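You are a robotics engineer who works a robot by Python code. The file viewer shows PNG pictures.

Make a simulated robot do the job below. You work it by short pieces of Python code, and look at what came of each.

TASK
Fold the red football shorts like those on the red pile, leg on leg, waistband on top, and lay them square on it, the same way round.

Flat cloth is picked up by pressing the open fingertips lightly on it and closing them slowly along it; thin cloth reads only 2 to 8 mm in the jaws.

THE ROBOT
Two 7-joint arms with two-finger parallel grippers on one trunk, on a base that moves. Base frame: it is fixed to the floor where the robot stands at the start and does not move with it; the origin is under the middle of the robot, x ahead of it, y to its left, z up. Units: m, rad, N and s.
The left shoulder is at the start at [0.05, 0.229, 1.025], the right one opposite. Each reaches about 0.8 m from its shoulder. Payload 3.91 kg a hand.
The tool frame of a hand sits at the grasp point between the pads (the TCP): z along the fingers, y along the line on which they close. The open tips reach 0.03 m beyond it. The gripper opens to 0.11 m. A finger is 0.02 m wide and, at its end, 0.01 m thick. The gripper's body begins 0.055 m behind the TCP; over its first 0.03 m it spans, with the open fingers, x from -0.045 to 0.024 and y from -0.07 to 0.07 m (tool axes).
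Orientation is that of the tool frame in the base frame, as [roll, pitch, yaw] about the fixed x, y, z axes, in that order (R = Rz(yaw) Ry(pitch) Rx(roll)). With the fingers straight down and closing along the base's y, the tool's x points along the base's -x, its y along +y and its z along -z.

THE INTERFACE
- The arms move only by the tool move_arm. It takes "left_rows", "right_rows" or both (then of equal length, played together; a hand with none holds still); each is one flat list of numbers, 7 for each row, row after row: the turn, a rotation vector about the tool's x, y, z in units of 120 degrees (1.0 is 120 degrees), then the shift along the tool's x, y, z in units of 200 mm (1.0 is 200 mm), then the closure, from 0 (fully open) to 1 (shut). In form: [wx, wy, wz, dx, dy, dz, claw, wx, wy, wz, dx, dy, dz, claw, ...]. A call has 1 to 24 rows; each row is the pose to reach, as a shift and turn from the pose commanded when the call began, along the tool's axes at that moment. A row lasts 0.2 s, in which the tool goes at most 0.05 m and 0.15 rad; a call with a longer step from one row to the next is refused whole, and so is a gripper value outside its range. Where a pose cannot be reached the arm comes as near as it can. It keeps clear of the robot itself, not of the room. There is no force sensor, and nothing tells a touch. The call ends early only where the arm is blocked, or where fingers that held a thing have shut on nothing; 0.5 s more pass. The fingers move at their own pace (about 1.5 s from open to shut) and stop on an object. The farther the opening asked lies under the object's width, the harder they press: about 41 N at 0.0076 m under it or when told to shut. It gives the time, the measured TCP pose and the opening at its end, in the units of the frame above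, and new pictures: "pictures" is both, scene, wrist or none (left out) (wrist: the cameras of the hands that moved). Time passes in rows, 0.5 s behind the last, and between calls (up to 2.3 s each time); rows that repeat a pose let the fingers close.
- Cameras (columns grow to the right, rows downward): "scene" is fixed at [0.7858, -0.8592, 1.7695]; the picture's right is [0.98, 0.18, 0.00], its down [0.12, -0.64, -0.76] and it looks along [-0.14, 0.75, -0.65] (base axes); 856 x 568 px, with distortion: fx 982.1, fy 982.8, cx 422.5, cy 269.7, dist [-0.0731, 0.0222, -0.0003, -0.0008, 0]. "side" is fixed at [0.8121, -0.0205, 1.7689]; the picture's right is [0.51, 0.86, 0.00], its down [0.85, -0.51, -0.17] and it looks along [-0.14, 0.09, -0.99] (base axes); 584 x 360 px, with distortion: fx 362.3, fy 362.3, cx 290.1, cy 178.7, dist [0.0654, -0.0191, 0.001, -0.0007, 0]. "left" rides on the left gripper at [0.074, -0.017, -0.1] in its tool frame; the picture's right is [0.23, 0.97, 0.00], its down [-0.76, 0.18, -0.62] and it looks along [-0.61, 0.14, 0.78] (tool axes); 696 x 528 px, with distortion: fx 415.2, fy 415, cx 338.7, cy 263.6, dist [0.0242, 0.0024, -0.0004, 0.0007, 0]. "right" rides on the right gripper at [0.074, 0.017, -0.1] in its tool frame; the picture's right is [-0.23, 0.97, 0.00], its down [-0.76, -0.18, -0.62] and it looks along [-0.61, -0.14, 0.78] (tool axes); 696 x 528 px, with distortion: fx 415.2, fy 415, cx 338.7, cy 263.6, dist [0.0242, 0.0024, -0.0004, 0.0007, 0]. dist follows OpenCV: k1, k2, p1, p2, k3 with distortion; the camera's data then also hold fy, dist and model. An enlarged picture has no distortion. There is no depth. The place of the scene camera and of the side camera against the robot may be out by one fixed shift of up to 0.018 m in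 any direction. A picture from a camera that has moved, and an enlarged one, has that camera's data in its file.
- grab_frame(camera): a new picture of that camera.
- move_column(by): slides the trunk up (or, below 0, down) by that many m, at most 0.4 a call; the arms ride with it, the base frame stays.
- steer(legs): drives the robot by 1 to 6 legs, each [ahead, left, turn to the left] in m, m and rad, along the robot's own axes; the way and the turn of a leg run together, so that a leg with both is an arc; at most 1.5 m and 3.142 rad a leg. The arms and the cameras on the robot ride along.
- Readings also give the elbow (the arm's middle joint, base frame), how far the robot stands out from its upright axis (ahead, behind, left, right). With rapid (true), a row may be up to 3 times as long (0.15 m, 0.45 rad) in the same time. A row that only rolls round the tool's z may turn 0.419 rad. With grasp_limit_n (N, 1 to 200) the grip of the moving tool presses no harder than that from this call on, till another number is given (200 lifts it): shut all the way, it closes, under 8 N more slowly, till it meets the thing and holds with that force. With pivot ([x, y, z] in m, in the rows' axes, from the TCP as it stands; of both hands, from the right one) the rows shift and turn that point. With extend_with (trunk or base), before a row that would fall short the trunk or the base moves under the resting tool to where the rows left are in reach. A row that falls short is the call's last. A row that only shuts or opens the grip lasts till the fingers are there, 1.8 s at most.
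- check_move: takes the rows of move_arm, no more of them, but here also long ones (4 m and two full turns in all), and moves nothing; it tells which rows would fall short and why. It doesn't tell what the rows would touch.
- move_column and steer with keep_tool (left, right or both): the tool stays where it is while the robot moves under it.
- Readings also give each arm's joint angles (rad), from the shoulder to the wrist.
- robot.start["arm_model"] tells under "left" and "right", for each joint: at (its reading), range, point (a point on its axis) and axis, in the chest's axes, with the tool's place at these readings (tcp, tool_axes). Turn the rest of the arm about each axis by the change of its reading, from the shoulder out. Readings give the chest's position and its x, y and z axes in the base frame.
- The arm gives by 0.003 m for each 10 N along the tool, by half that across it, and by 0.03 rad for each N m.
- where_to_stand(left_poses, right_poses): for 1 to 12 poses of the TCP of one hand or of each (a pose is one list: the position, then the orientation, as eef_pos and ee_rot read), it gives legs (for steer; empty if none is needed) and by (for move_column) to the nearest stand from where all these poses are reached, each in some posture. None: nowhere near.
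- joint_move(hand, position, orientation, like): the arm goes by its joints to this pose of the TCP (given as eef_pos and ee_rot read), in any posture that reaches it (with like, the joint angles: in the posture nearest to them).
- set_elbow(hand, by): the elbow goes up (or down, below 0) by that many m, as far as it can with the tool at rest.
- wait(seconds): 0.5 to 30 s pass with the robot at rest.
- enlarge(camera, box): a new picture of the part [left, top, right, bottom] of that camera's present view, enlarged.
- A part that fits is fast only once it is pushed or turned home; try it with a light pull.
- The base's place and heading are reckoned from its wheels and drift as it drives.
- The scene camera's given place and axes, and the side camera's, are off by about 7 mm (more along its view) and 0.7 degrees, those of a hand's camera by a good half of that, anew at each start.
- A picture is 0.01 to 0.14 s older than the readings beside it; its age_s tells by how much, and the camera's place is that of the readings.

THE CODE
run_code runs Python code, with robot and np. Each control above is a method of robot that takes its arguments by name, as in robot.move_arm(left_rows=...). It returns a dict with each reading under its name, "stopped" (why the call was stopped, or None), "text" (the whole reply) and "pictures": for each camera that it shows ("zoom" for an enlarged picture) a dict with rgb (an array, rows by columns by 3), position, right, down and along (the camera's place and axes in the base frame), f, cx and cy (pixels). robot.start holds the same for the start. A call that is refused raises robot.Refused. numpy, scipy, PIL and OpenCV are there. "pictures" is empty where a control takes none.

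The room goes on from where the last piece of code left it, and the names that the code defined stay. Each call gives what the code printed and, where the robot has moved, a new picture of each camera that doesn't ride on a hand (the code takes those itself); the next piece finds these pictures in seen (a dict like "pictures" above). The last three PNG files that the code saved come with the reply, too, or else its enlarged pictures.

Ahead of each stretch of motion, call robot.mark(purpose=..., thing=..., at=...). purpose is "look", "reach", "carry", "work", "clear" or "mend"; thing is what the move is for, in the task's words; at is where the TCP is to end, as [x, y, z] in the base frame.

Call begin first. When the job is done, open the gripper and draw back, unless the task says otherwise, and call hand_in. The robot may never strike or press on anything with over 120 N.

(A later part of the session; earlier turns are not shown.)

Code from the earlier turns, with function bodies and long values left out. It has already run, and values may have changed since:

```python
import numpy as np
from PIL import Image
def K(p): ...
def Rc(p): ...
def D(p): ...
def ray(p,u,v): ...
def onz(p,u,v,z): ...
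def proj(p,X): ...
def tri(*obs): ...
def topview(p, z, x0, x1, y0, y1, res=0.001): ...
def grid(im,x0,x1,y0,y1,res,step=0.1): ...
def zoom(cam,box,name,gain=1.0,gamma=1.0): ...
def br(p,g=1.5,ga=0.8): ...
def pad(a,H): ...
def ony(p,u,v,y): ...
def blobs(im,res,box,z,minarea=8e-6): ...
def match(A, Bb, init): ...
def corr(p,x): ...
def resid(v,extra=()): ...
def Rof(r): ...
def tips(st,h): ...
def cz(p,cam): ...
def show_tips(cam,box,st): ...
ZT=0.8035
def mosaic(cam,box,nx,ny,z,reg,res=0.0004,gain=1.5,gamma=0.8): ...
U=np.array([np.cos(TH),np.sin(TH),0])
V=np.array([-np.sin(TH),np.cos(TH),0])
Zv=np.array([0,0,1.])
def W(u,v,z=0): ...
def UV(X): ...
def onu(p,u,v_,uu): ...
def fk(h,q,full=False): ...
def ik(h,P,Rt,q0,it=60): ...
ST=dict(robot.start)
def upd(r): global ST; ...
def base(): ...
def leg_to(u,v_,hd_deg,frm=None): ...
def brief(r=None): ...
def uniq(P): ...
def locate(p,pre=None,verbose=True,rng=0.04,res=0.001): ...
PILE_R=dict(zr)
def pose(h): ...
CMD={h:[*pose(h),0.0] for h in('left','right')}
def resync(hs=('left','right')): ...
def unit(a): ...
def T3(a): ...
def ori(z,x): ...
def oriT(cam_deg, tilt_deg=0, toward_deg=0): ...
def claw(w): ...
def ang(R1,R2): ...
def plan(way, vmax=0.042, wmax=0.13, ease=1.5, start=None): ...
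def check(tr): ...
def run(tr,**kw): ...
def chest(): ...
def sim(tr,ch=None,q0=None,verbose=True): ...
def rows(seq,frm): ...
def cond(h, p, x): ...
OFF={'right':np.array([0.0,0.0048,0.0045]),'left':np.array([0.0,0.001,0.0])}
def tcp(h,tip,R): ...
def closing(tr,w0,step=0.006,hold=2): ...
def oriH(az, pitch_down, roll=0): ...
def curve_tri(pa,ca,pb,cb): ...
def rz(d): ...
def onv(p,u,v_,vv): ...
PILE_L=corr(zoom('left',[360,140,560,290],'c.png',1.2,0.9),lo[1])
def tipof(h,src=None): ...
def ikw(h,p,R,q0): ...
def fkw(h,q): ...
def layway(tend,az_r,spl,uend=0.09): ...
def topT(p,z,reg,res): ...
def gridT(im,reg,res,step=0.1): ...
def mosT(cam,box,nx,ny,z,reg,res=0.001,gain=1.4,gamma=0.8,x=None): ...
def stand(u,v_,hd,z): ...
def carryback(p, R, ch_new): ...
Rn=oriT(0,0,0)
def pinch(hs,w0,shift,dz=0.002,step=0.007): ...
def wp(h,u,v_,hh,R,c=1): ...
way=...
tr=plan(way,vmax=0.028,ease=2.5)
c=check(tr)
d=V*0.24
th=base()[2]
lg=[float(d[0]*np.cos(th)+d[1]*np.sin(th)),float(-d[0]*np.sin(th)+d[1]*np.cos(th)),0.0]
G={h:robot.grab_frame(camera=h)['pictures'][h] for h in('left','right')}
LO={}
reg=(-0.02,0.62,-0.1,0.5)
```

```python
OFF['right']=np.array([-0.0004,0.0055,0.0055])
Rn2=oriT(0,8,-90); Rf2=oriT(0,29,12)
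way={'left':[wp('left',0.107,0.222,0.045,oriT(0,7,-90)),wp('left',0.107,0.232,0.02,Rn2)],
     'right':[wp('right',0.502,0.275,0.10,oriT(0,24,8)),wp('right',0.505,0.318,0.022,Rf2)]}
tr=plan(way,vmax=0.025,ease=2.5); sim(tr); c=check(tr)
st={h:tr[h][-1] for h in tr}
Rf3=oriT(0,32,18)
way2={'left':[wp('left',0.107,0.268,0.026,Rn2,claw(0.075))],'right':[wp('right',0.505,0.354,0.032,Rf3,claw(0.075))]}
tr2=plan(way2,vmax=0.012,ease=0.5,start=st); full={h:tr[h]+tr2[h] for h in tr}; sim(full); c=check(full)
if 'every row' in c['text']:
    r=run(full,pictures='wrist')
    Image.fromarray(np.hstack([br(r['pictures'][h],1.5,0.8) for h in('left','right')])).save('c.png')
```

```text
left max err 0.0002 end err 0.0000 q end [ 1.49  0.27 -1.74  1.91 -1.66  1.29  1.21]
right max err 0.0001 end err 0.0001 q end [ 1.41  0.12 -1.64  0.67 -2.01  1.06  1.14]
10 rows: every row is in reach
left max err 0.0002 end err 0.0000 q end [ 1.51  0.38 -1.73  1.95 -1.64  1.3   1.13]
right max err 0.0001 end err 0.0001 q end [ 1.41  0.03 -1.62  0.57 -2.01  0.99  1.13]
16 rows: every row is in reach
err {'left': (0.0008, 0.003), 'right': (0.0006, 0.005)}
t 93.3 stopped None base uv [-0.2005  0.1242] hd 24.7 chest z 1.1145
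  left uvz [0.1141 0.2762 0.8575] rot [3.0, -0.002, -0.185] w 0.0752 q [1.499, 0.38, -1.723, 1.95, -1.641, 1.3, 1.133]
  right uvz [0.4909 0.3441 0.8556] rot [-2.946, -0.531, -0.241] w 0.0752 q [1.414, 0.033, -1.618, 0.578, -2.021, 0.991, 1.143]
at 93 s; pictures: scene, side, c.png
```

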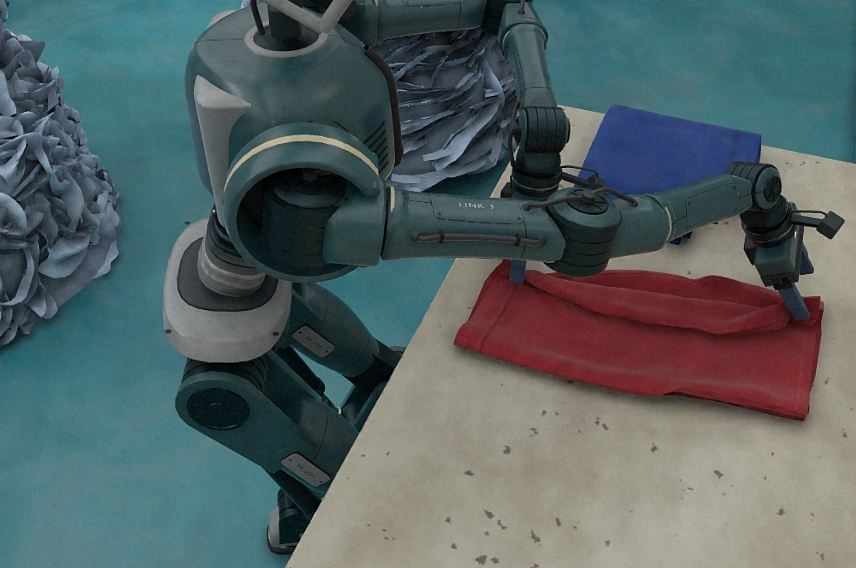

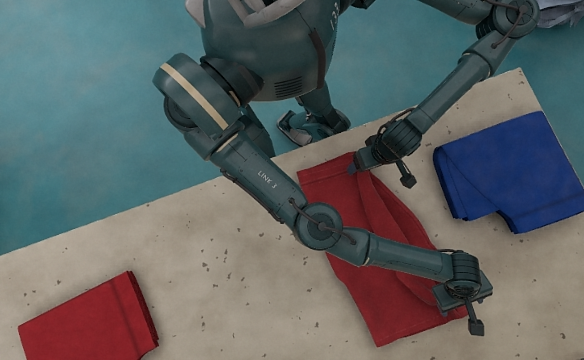

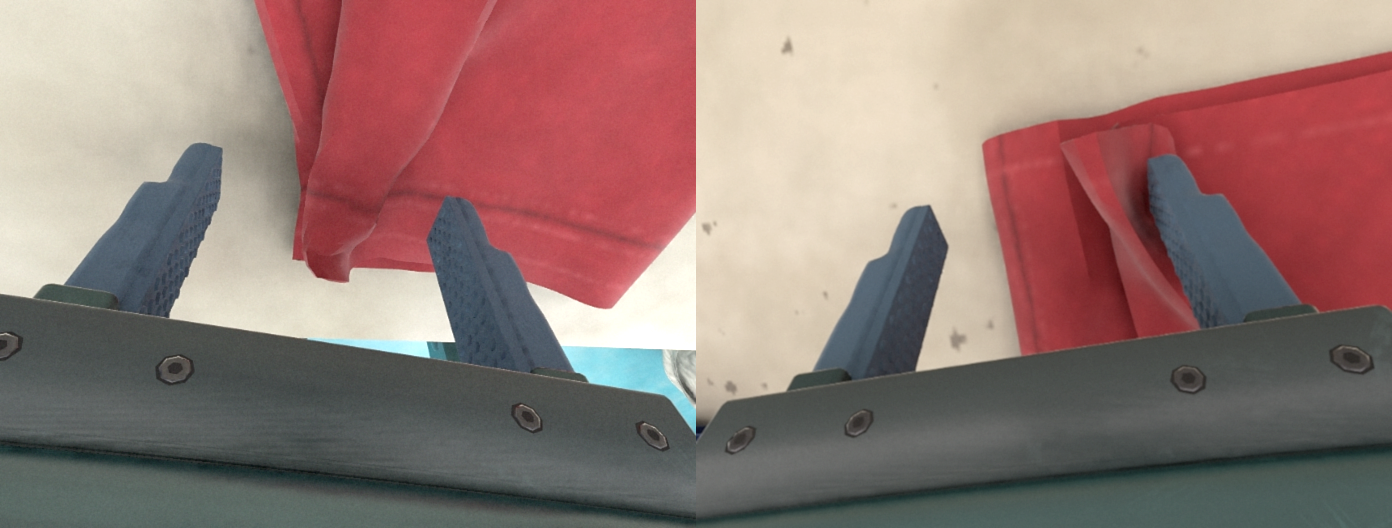

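```python
z1=cz(zoom('scene',[660,240,840,360],'a.png',1.8,0.75),'scene')
z2=cz(zoom('scene',[490,230,700,370],'b.png',1.8,0.75),'scene')
Image.fromarray(gridT(mosT('side',[270,120,510,360],2,2,ZT+0.02,reg,0.0007),reg,0.0007)).save('c.png')
```

```text
at 93 s; pictures: a.png, b.png, c.png
```

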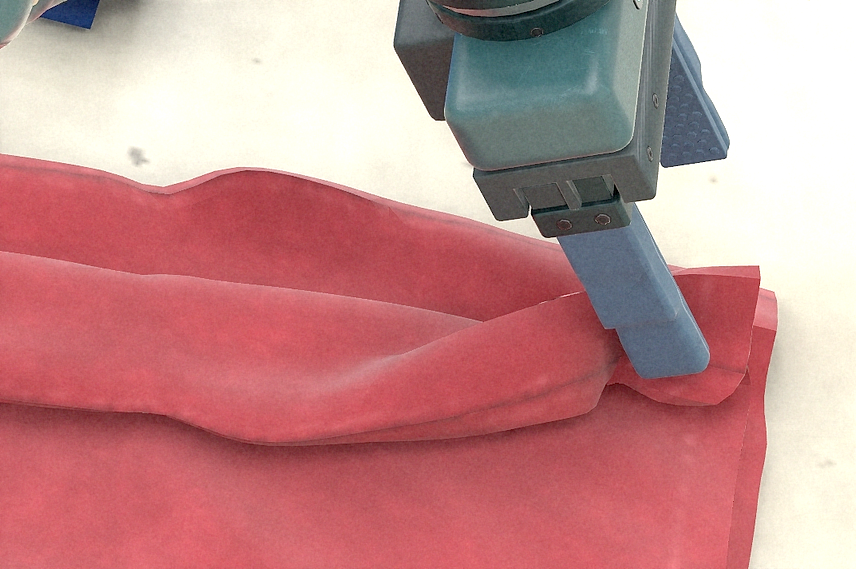

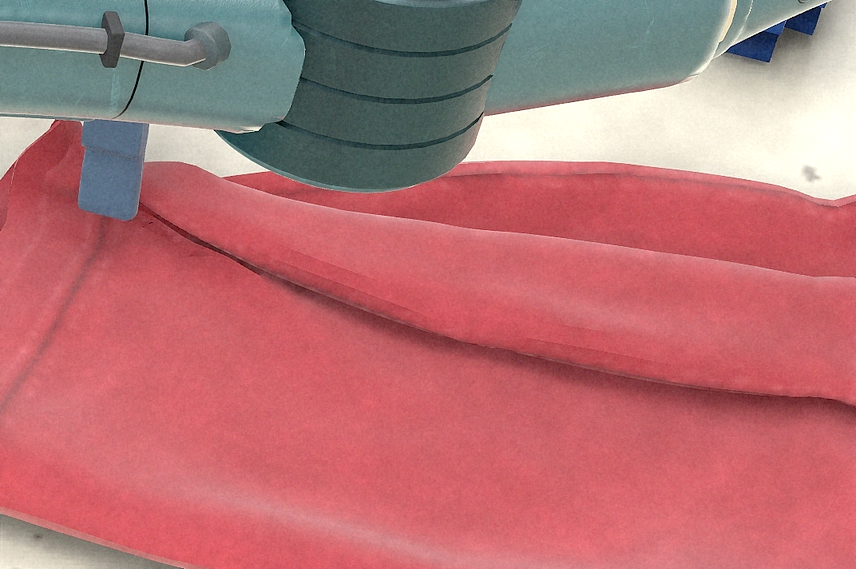

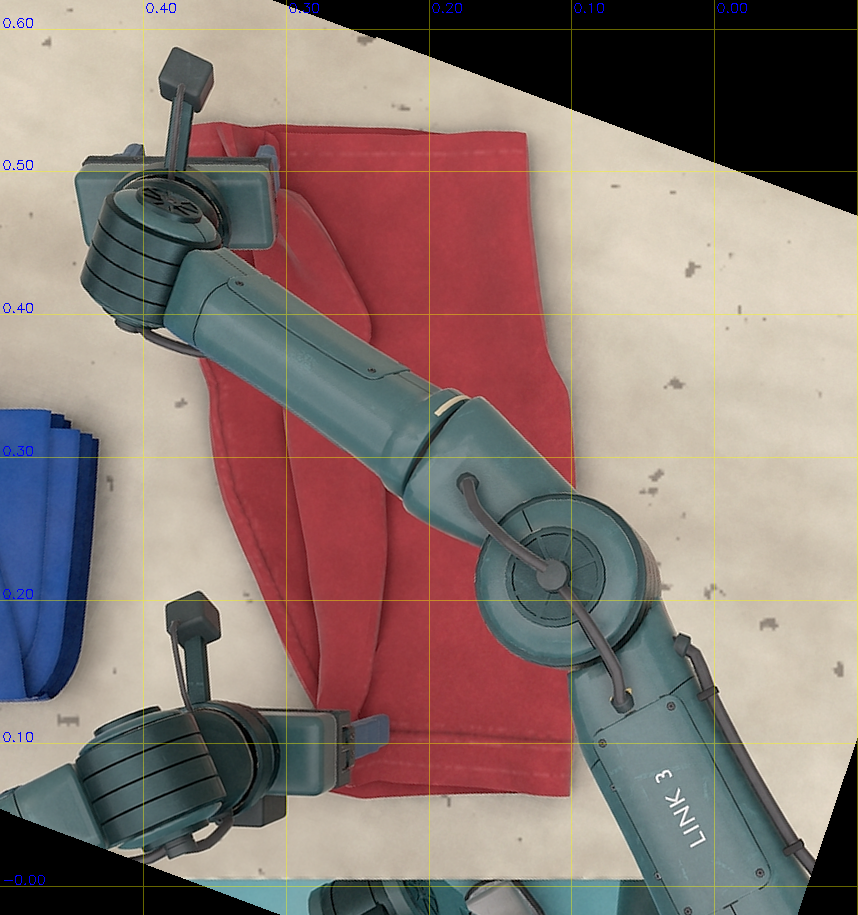

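```python
p0,R0,c0=CMD['right']
Rr=oriT(85,5,0)
way={'right':[(p0+Zv*0.06-U*0.012,R0,c0),wp('right',0.40,0.2,0.15,oriT(40,15,0),claw(0.07)),wp('right',0.335,0.085,0.15,Rr,claw(0.07))]}
tr=plan(way,vmax=0.04,ease=2); sim(tr); c=check(tr)
if 'every row' in c['text']:
    robot.mark(purpose='clear',thing='hem corner of the red football shorts',at=[float(x) for x in tr['right'][-1][0]])
    r=run(tr,pictures='wrist')
    Image.fromarray(br(r['pictures']['right'],1.5,0.8)).save('b.png')
    z1=cz(zoom('scene',[490,230,840,430],'a.png',1.8,0.75),'scene')
    Image.fromarray(gridT(mosT('side',[270,120,510,360],2,2,ZT+0.02,reg,0.0007),reg,0.0007)).save('c.png')
```

```text
right max err 0.0001 end err 0.0000 q end [ 1.7   0.97 -1.57  1.83 -1.56  1.63 -0.19]
16 rows: every row is in reach
err {'right': (0.0005, 0.002)}
t 97.0 stopped None base uv [-0.2005  0.1242] hd 24.7 chest z 1.1154
  left uvz [0.1145 0.2763 0.857 ] rot [3.0, -0.002, -0.185] w 0.0752 q [1.497, 0.38, -1.724, 1.946, -1.642, 1.299, 1.131]
  right uvz [0.3336 0.0792 0.9777] rot [3.054, -0.009, 1.3] w 0.0693 q [1.698, 0.972, -1.571, 1.829, -1.559, 1.628, -0.194]
at 97 s; pictures: scene, side, b.png, a.png, c.png
```

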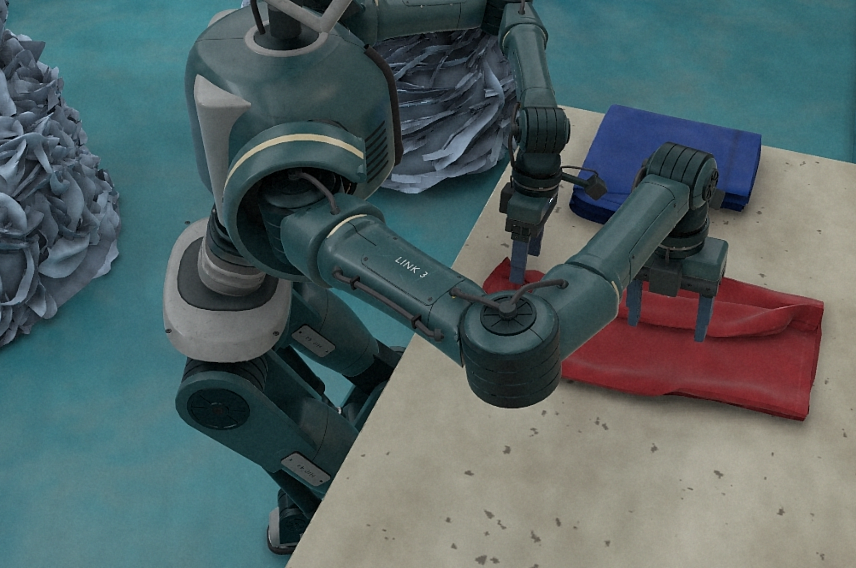

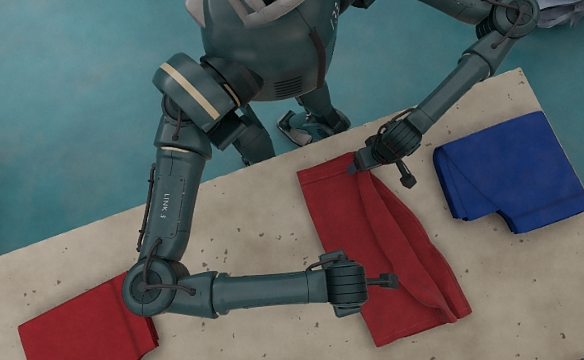

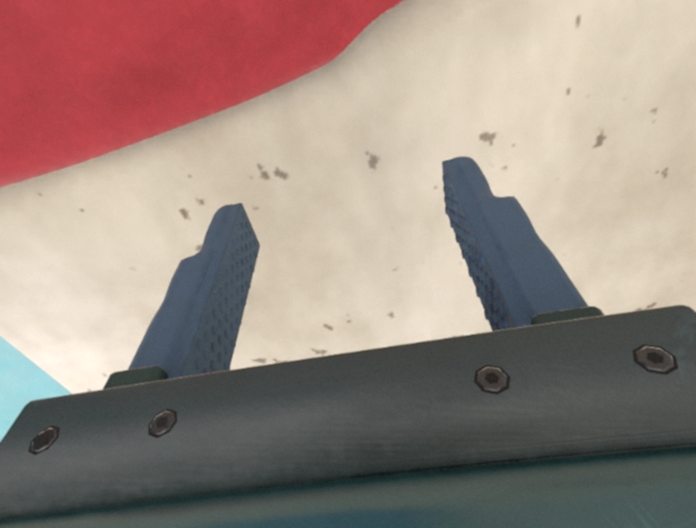

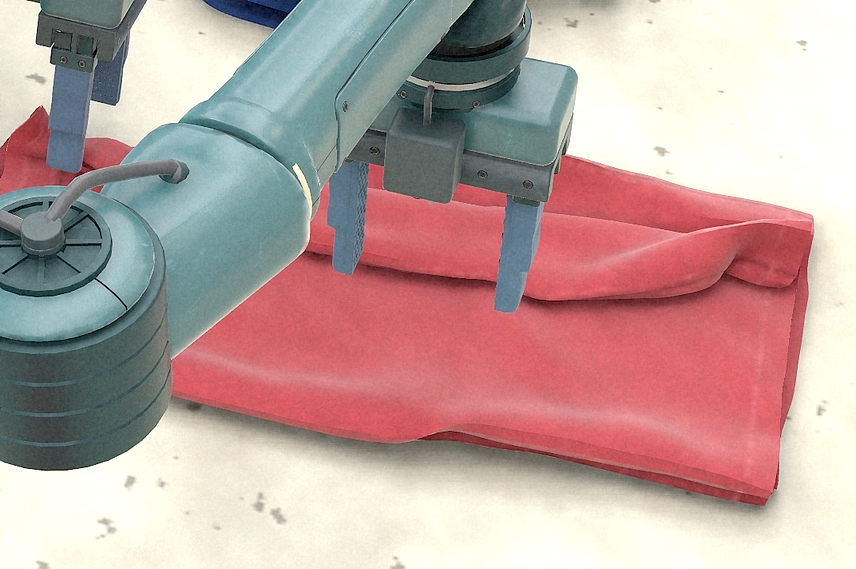

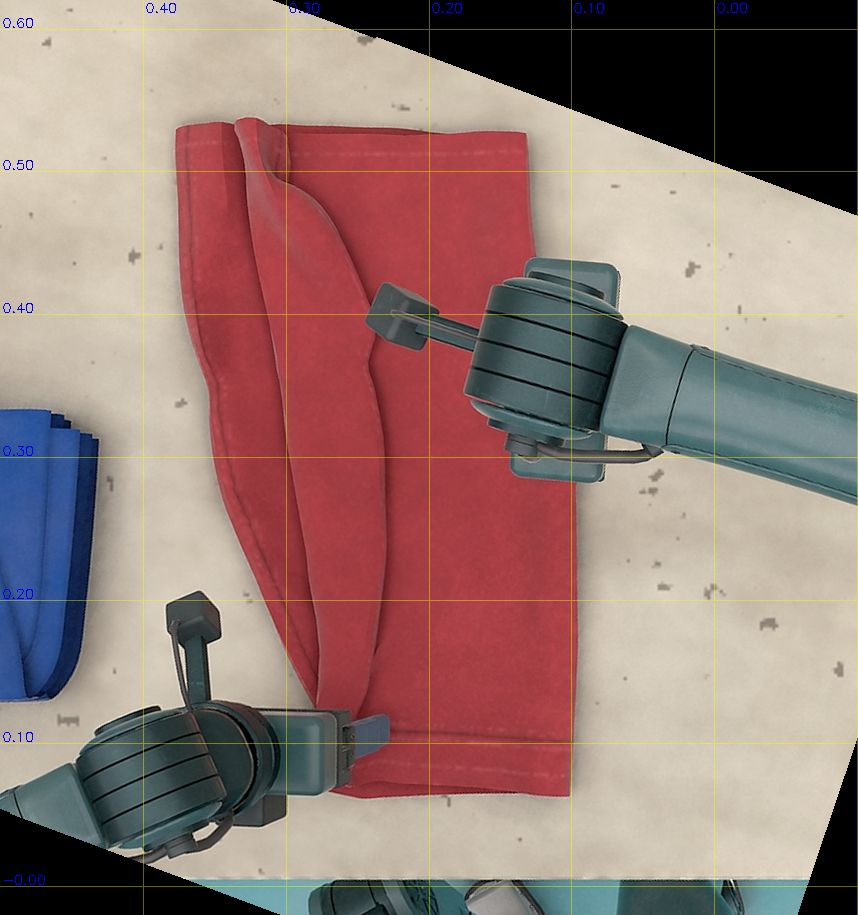

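```python
side0=cz(robot.grab_frame(camera='side')['pictures']['side'],'side')
def fromtop(px,reg,res,z,cam): return [tuple(proj(cam,W(reg[1]-r*res,reg[3]-c*res,z))[0]) for c,r in px]
edge=fromtop([(365,705),(378,630),(385,560),(385,470),(378,400),(369,360),(373,335),(362,290),(345,250),(318,203),(280,180)],reg,0.0007,ZT+0.02,side0)
print('free edge'); curve_tri(z1,[(380,268),(440,277),(490,281),(540,299),(600,299),(660,294),(715,280)],side0,edge)
ridge=fromtop([(318,705),(305,560),(288,460),(275,360),(262,280),(247,200),(243,150),(236,120)],reg,0.0007,ZT+0.02,side0)
print('ridge'); curve_tri(z1,[(400,200),(470,208),(560,214),(640,227)],side0,ridge)
print('waist fold corner etc')
inner=fromtop([(570,795),(572,700),(577,600),(576,500)],reg,0.0007,ZT+0.02,side0)
curve_tri(z1,[(200,405),(260,420)],side0,inner)
print(tri((z1,777,486),(side0,*fromtop([(526,133)],reg,0.0007,ZT+0.02,side0)[0])))
```

```text
free edge
(380, 268) [0.3033 0.2331 0.8169] [0.0001, 0.0001] [378. 242.]
(440, 277) [0.3375 0.2361 0.8187] [0.0002, 0.0002] [385. 254.]
(490, 281) [0.3646 0.2416 0.8199] [0.0002, 0.0002] [391. 264.]
(540, 299) [0.394  0.2426 0.8149] [0.0, 0.0] [396. 275.]
(600, 299) [0.4257 0.2511 0.8182] [0.0001, 0.0001] [405. 287.]
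(660, 294) [0.4572 0.2659 0.8196] [0.0001, 0.0001] [416. 297.]
(715, 280) [0.4857 0.2895 0.8192] [0.0, 0.0] [430. 306.]
ridge
(400, 200) [0.3032 0.3025 0.8114] [0.0003, 0.0003] [403. 232.]
(470, 208) [0.3437 0.307  0.8142] [0.0001, 0.0001] [411. 247.]
(560, 214) [0.3946 0.3124 0.8213] [0.0002, 0.0002] [423. 266.]
(640, 227) [0.44   0.321  0.8183] [0.0002, 0.0002] [433. 282.]
waist fold corner etc
(200, 405) [0.2318 0.0974 0.8099] [0.0003, 0.0003] [318. 234.]
(260, 420) [0.2652 0.0977 0.8105] [0.0002, 0.0002] [322. 246.]
(array([1.1217, 0.0323, 0.8271]), [0.0016, 0.0016])
at 97 s; pictures: none, as the robot has not moved
```

```python
Rb0=oriT(85,0,0); Rb1=oriT(85,9,85)
way={'right':[wp('right',0.385,0.185,0.045,Rb0,claw(0.105)),wp('right',0.388,0.212,0.0075,Rb0,claw(0.11)),wp('right',0.388,0.235,0.006,Rb0,0),
              wp('right',0.385,0.29,0.007,Rb0,0),wp('right',0.382,0.335,0.010,oriT(85,5,85),0),wp('right',0.38,0.365,0.022,Rb1,0)]}
trA=plan({'right':way['right'][:2]},vmax=0.035,ease=1.5)
trB=plan({'right':way['right'][2:]},vmax=0.016,ease=1,start={'right':trA['right'][-1]})
tr={'right':trA['right']+trB['right']}; sim(tr); c=check(tr)
if 'every row' in c['text']:
    robot.mark(purpose='mend',thing='folded-back side edge of the red football shorts',at=[float(x) for x in tr['right'][-1][0]])
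    r=run(tr,pictures='wrist')
    Image.fromarray(br(r['pictures']['right'],1.5,0.8)).save('b.png')
    z1=cz(zoom('scene',[490,230,840,430],'a.png',1.8,0.75),'scene')
    Image.fromarray(gridT(mosT('side',[270,120,510,360],2,2,ZT+0.01,reg,0.0007),reg,0.0007)).save('c.png')
```

```text
right max err 0.0002 end err 0.0001 q end [ 1.43  0.04 -1.58  0.67 -1.58  1.31 -0.43]
19 rows: every row is in reach
err {'right': (0.0009, 0.005)}
t 101.2 stopped None base uv [-0.2005  0.1242] hd 24.7 chest z 1.1154
  left uvz [0.1146 0.2761 0.8571] rot [3.0, -0.002, -0.187] w 0.0752 q [1.497, 0.38, -1.724, 1.946, -1.642, 1.299, 1.131]
  right uvz [0.3804 0.3555 0.8492] rot [3.138, -0.159, 1.302] w 0.109 q [1.428, 0.047, -1.56, 0.679, -1.602, 1.314, -0.424]
at 101 s; pictures: scene, side, b.png, a.png, c.png
```

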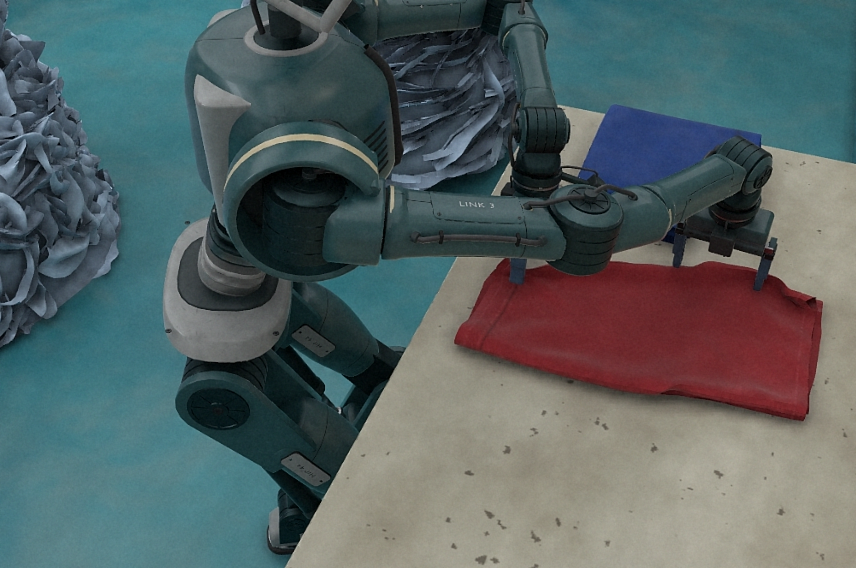

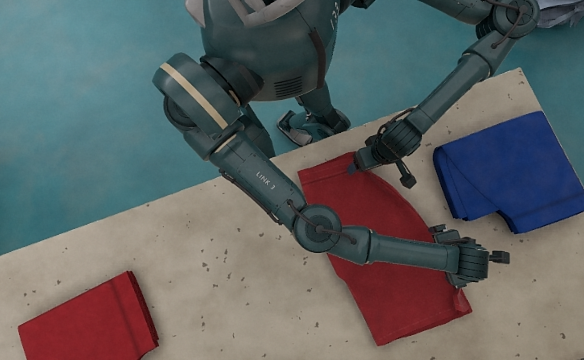

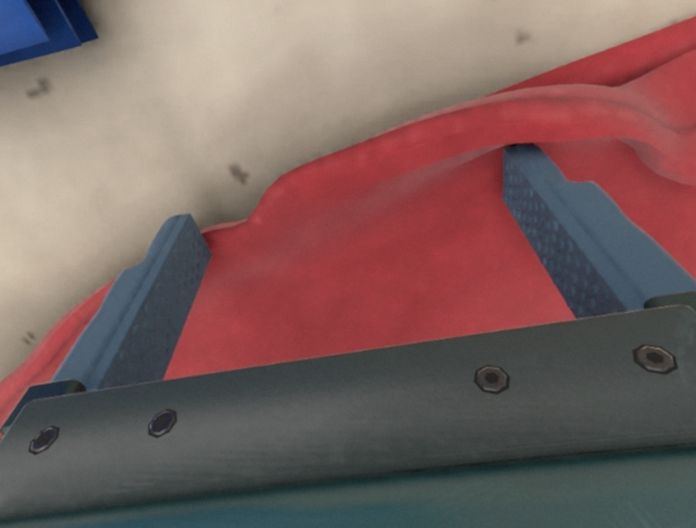

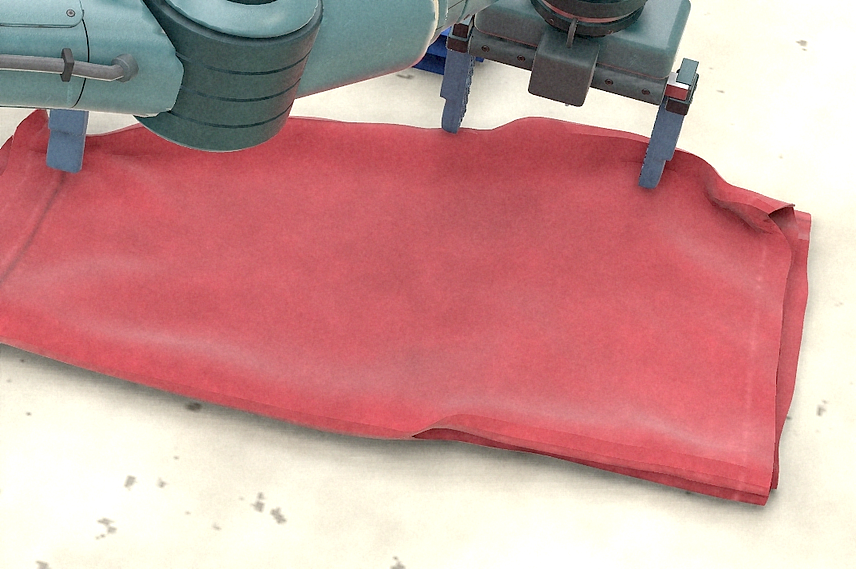

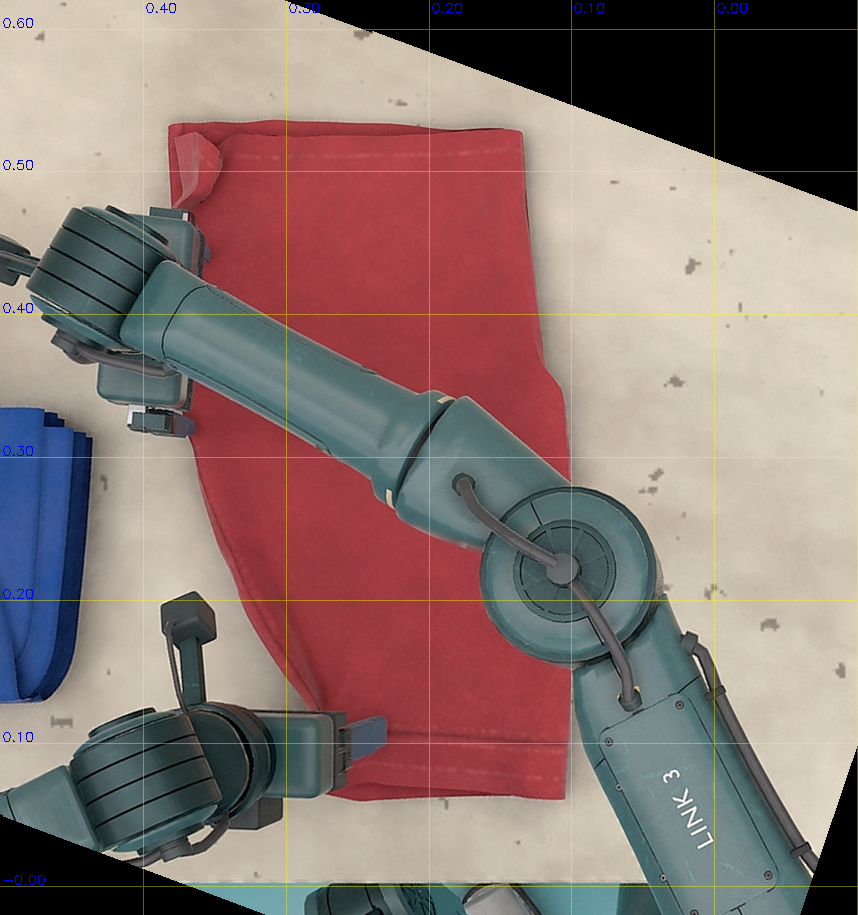

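```python
z1=cz(zoom('scene',[730,250,840,330],'a.png',1.8,0.75),'scene')
z2=cz(zoom('side',[420,270,500,330],'b.png',1.8,0.75),'side')
z3=zoom('right',[480,20,696,240],'c.png',1.8,0.75)
```

```text
at 101 s; pictures: a.png, b.png, c.png
```

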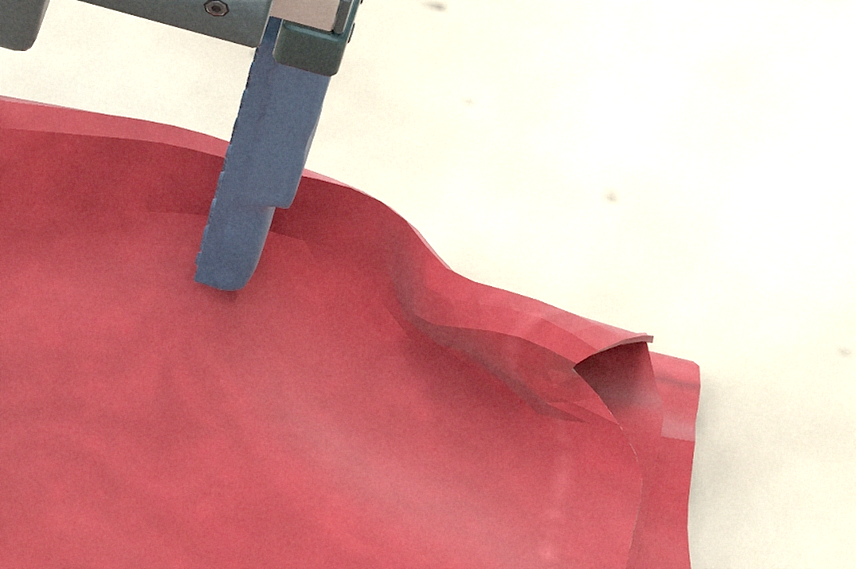

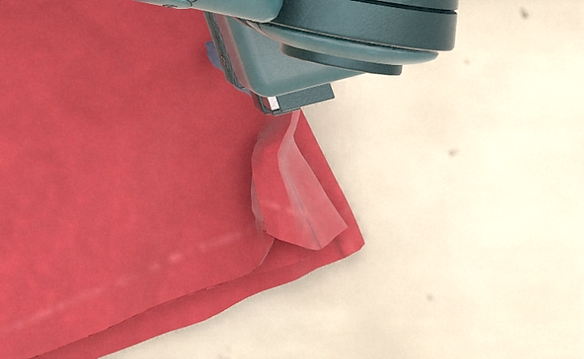

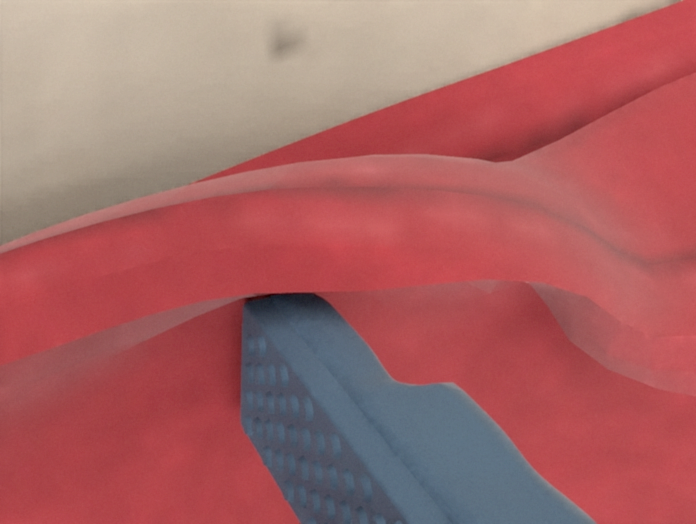

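```python
Rs0=oriT(80,26,38); Rs1=oriT(80,38,42)
trA=plan({'right':[wp('right',0.43,0.325,0.045,oriT(83,17,50),claw(0.05)),wp('right',0.488,0.305,0.028,Rs0,claw(0.005)),wp('right',0.494,0.312,0.0105,Rs0,1)]},vmax=0.03,ease=1)
trB=plan({'right':[wp('right',0.503,0.35,0.0115,oriT(80,32,40),1),wp('right',0.510,0.385,0.0135,Rs1,1),wp('right',0.505,0.39,0.04,Rs1,1)]},vmax=0.015,ease=1,start={'right':trA['right'][-1]})
tr={'right':trA['right']+trB['right']}; sim(tr); c=check(tr)
if 'every row' in c['text']:
    robot.mark(purpose='mend',thing='curled hem corner of the red football shorts',at=[float(x) for x in tr['right'][-1][0]])
    r=run(tr,pictures='wrist')
    Image.fromarray(br(r['pictures']['right'],1.5,0.8)).save('b.png')
    z1=cz(zoom('scene',[620,230,850,430],'a.png',1.8,0.75),'scene')
    Image.fromarray(gridT(mosT('side',[270,120,510,360],2,2,ZT+0.01,reg,0.0007),reg,0.0007)).save('c.png')
```

```text
right max err 0.0002 end err 0.0000 q end [ 1.39  0.08 -1.58  0.6  -1.85  0.77 -0.33]
18 rows: every row is in reach
err {'right': (0.0009, 0.004)}
t 105.4 stopped None base uv [-0.2005  0.1242] hd 24.7 chest z 1.1154
  left uvz [0.1145 0.2762 0.8571] rot [3.0, -0.002, -0.185] w 0.0752 q [1.497, 0.38, -1.724, 1.946, -1.642, 1.299, 1.131]
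  right uvz [0.4922 0.3722 0.8609] rot [2.691, -0.51, 1.328] w 0.0 q [1.393, 0.087, -1.583, 0.611, -1.862, 0.77, -0.321]
at 105 s; pictures: scene, side, b.png, a.png, c.png
```

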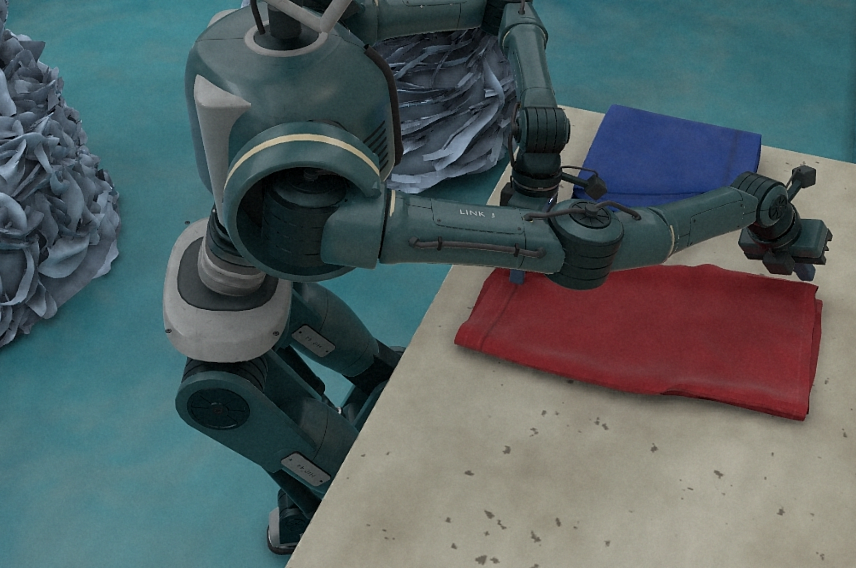

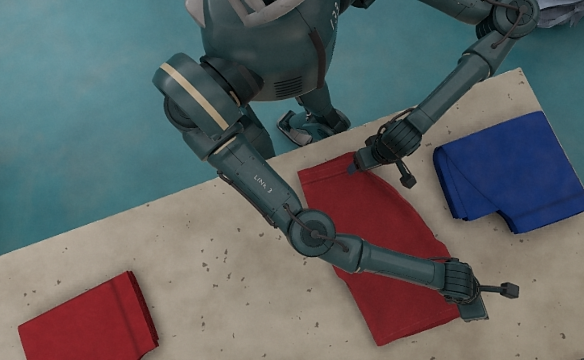

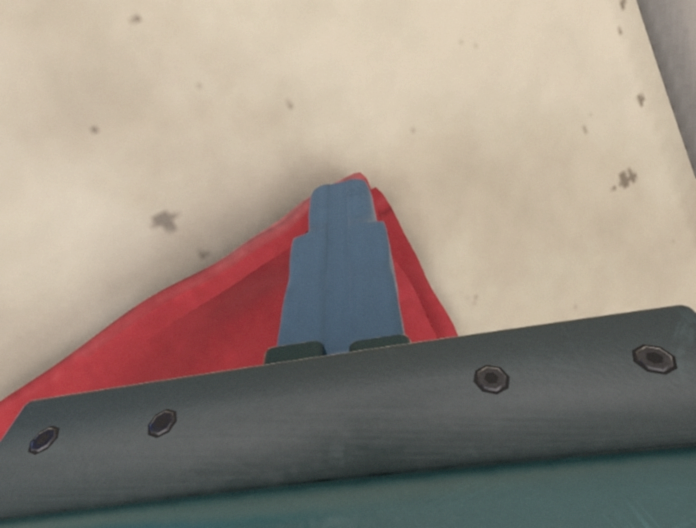

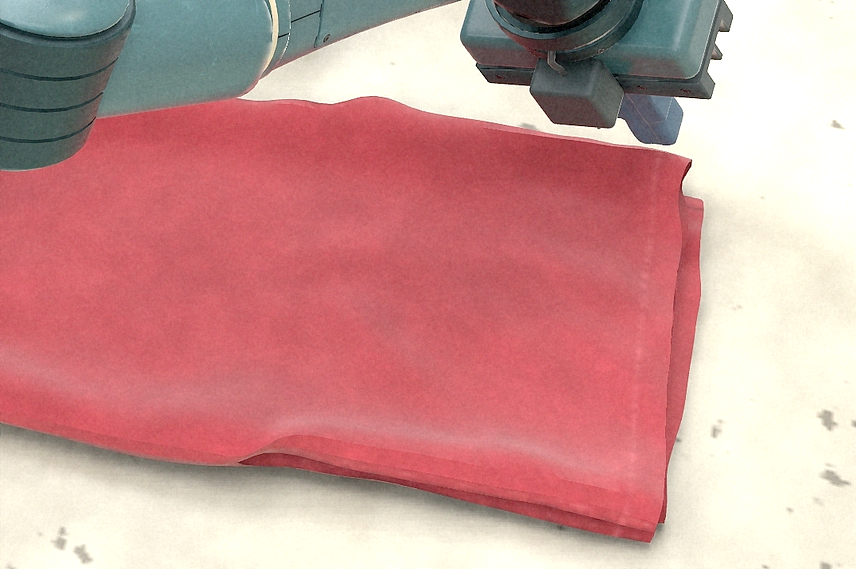

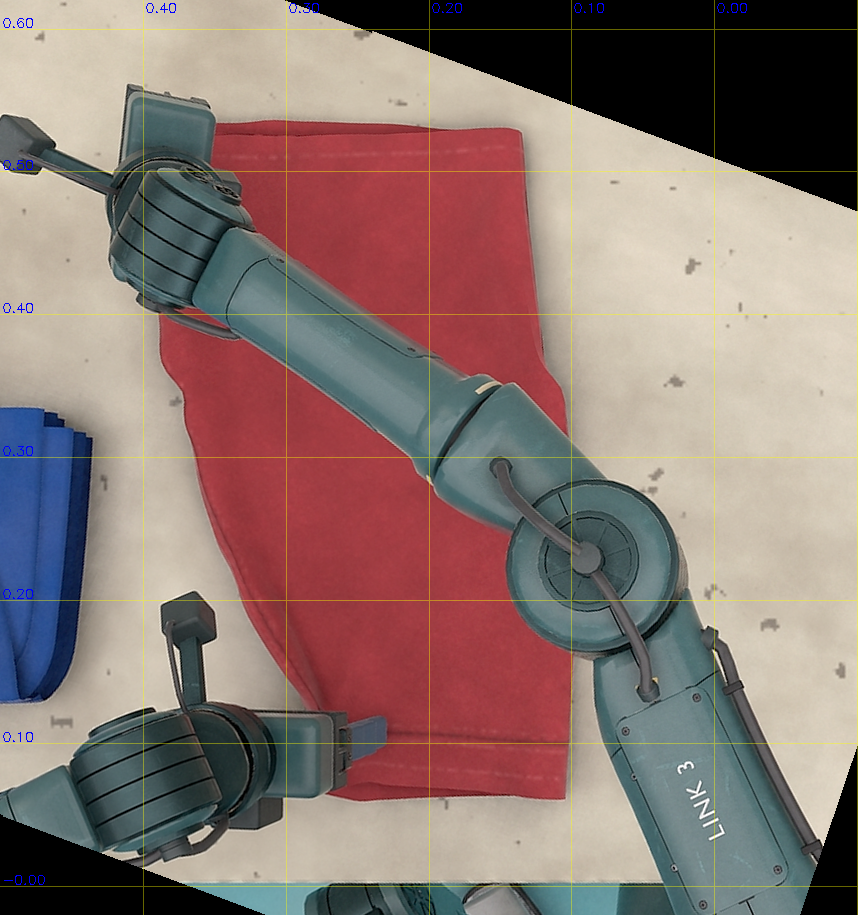

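```python
zp=cz(zoom('side',[5,255,175,360],'a.png',1.5,0.8),'side')
Image.fromarray(br(PILE_L,1.2,0.9)).save('b.png')
regp=(0.08,0.56,-0.72,-0.30)
ims=[]
for p in (zp,PILE_R,PILE_L):
    im,m=topT(p,0.831,regp,0.0008); ims.append(gridT((np.clip(im/255*1.3,0,1)**0.85*255).astype(np.uint8),regp,0.0008,0.05))
Image.fromarray(np.hstack(ims)).save('c.png')
for nm,o in {'fold far':((PILE_L,237,61),(PILE_R,113,490))}.items():
    X,e=tri(*o); print(nm,UV(X),e)
```

```text
fold far [ 0.4478 -0.6066  0.8337] [0.0005, 0.0005]
at 105 s; pictures: a.png, b.png, c.png
```

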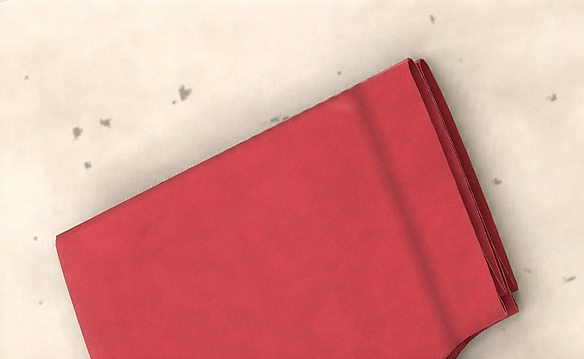

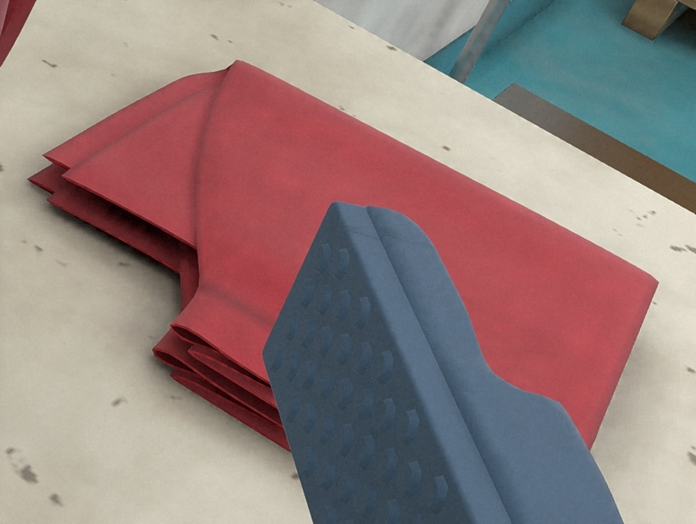

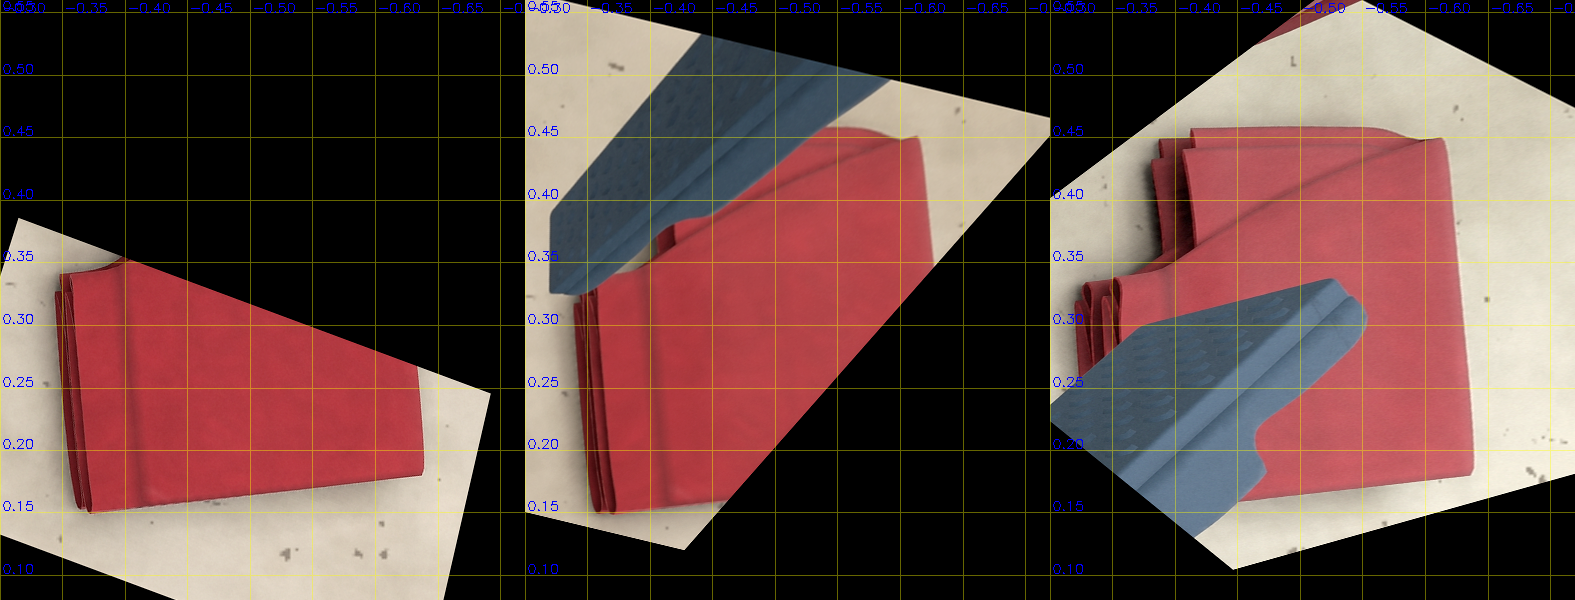

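```python
print('ball',UV(onz(G['left'],672,360,0.0)),UV(onz(G['left'],672,360,0.25)))
Rc90=oriT(90,0,0)
UF=0.327
way={'right':[wp('right',0.40,0.21,0.085,oriT(87,10,40),claw(0.04)),wp('right',UF,0.145,0.05,Rc90,claw(0.075))],
     'left':[wp('left',0.15,0.31,0.075,oriT(35,4,-90),claw(0.075)),wp('left',UF,0.33,0.05,Rc90,claw(0.075))]}
tr=plan(way,vmax=0.04,ease=2); sim(tr); c=check(tr)
if 'every row' in c['text']:
    robot.mark(purpose='reach',thing='cross-fold line of the red football shorts',at=[float(x) for x in W(UF,0.33,ZT+0.034)])
    r=run(tr,pictures='wrist')
    G=r['pictures']
    Image.fromarray(np.hstack([br(G[h],1.3,0.8) for h in('left','right')])).save('b.png')
    for h in('left','right'):
        LO[h]=locate(G[h])
        if LO[h]: print(h,cond(h,G[h],LO[h][1]))
    Image.fromarray(gridT(mosT('side',[270,120,510,360],2,2,ZT+0.008,reg,0.0007),reg,0.0007)).save('c.png')
    Image.fromarray(show_tips('scene',[600,200,780,400],ST)).save('a.png')
```

```text
ball [-0.9035 -1.5729  0.    ] [-0.6293 -1.1204  0.25  ]
right max err 0.0002 end err 0.0000 q end [ 1.54  0.77 -1.67  1.67 -1.61  1.45 -0.23]
left max err 0.0001 end err 0.0000 q end [ 1.53 -0.14 -1.69  0.68 -1.5   1.47  1.95]
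15 rows: every row is in reach
err {'right': (0.0005, 0.004), 'left': (0.0007, 0.004)}
t 108.9 stopped None base uv [-0.2005  0.1242] hd 24.7 chest z 1.118
  left uvz [0.3346 0.3336 0.8822] rot [3.138, 0.002, 1.386] w 0.0752 q [1.524, -0.134, -1.679, 0.682, -1.522, 1.466, 1.951]
  right uvz [0.3284 0.14   0.8776] rot [3.138, -0.002, 1.384] w 0.0741 q [1.536, 0.771, -1.679, 1.672, -1.613, 1.438, -0.229]
few blobs 1
no match
at 109 s; pictures: scene, side, b.png, c.png, a.png
```

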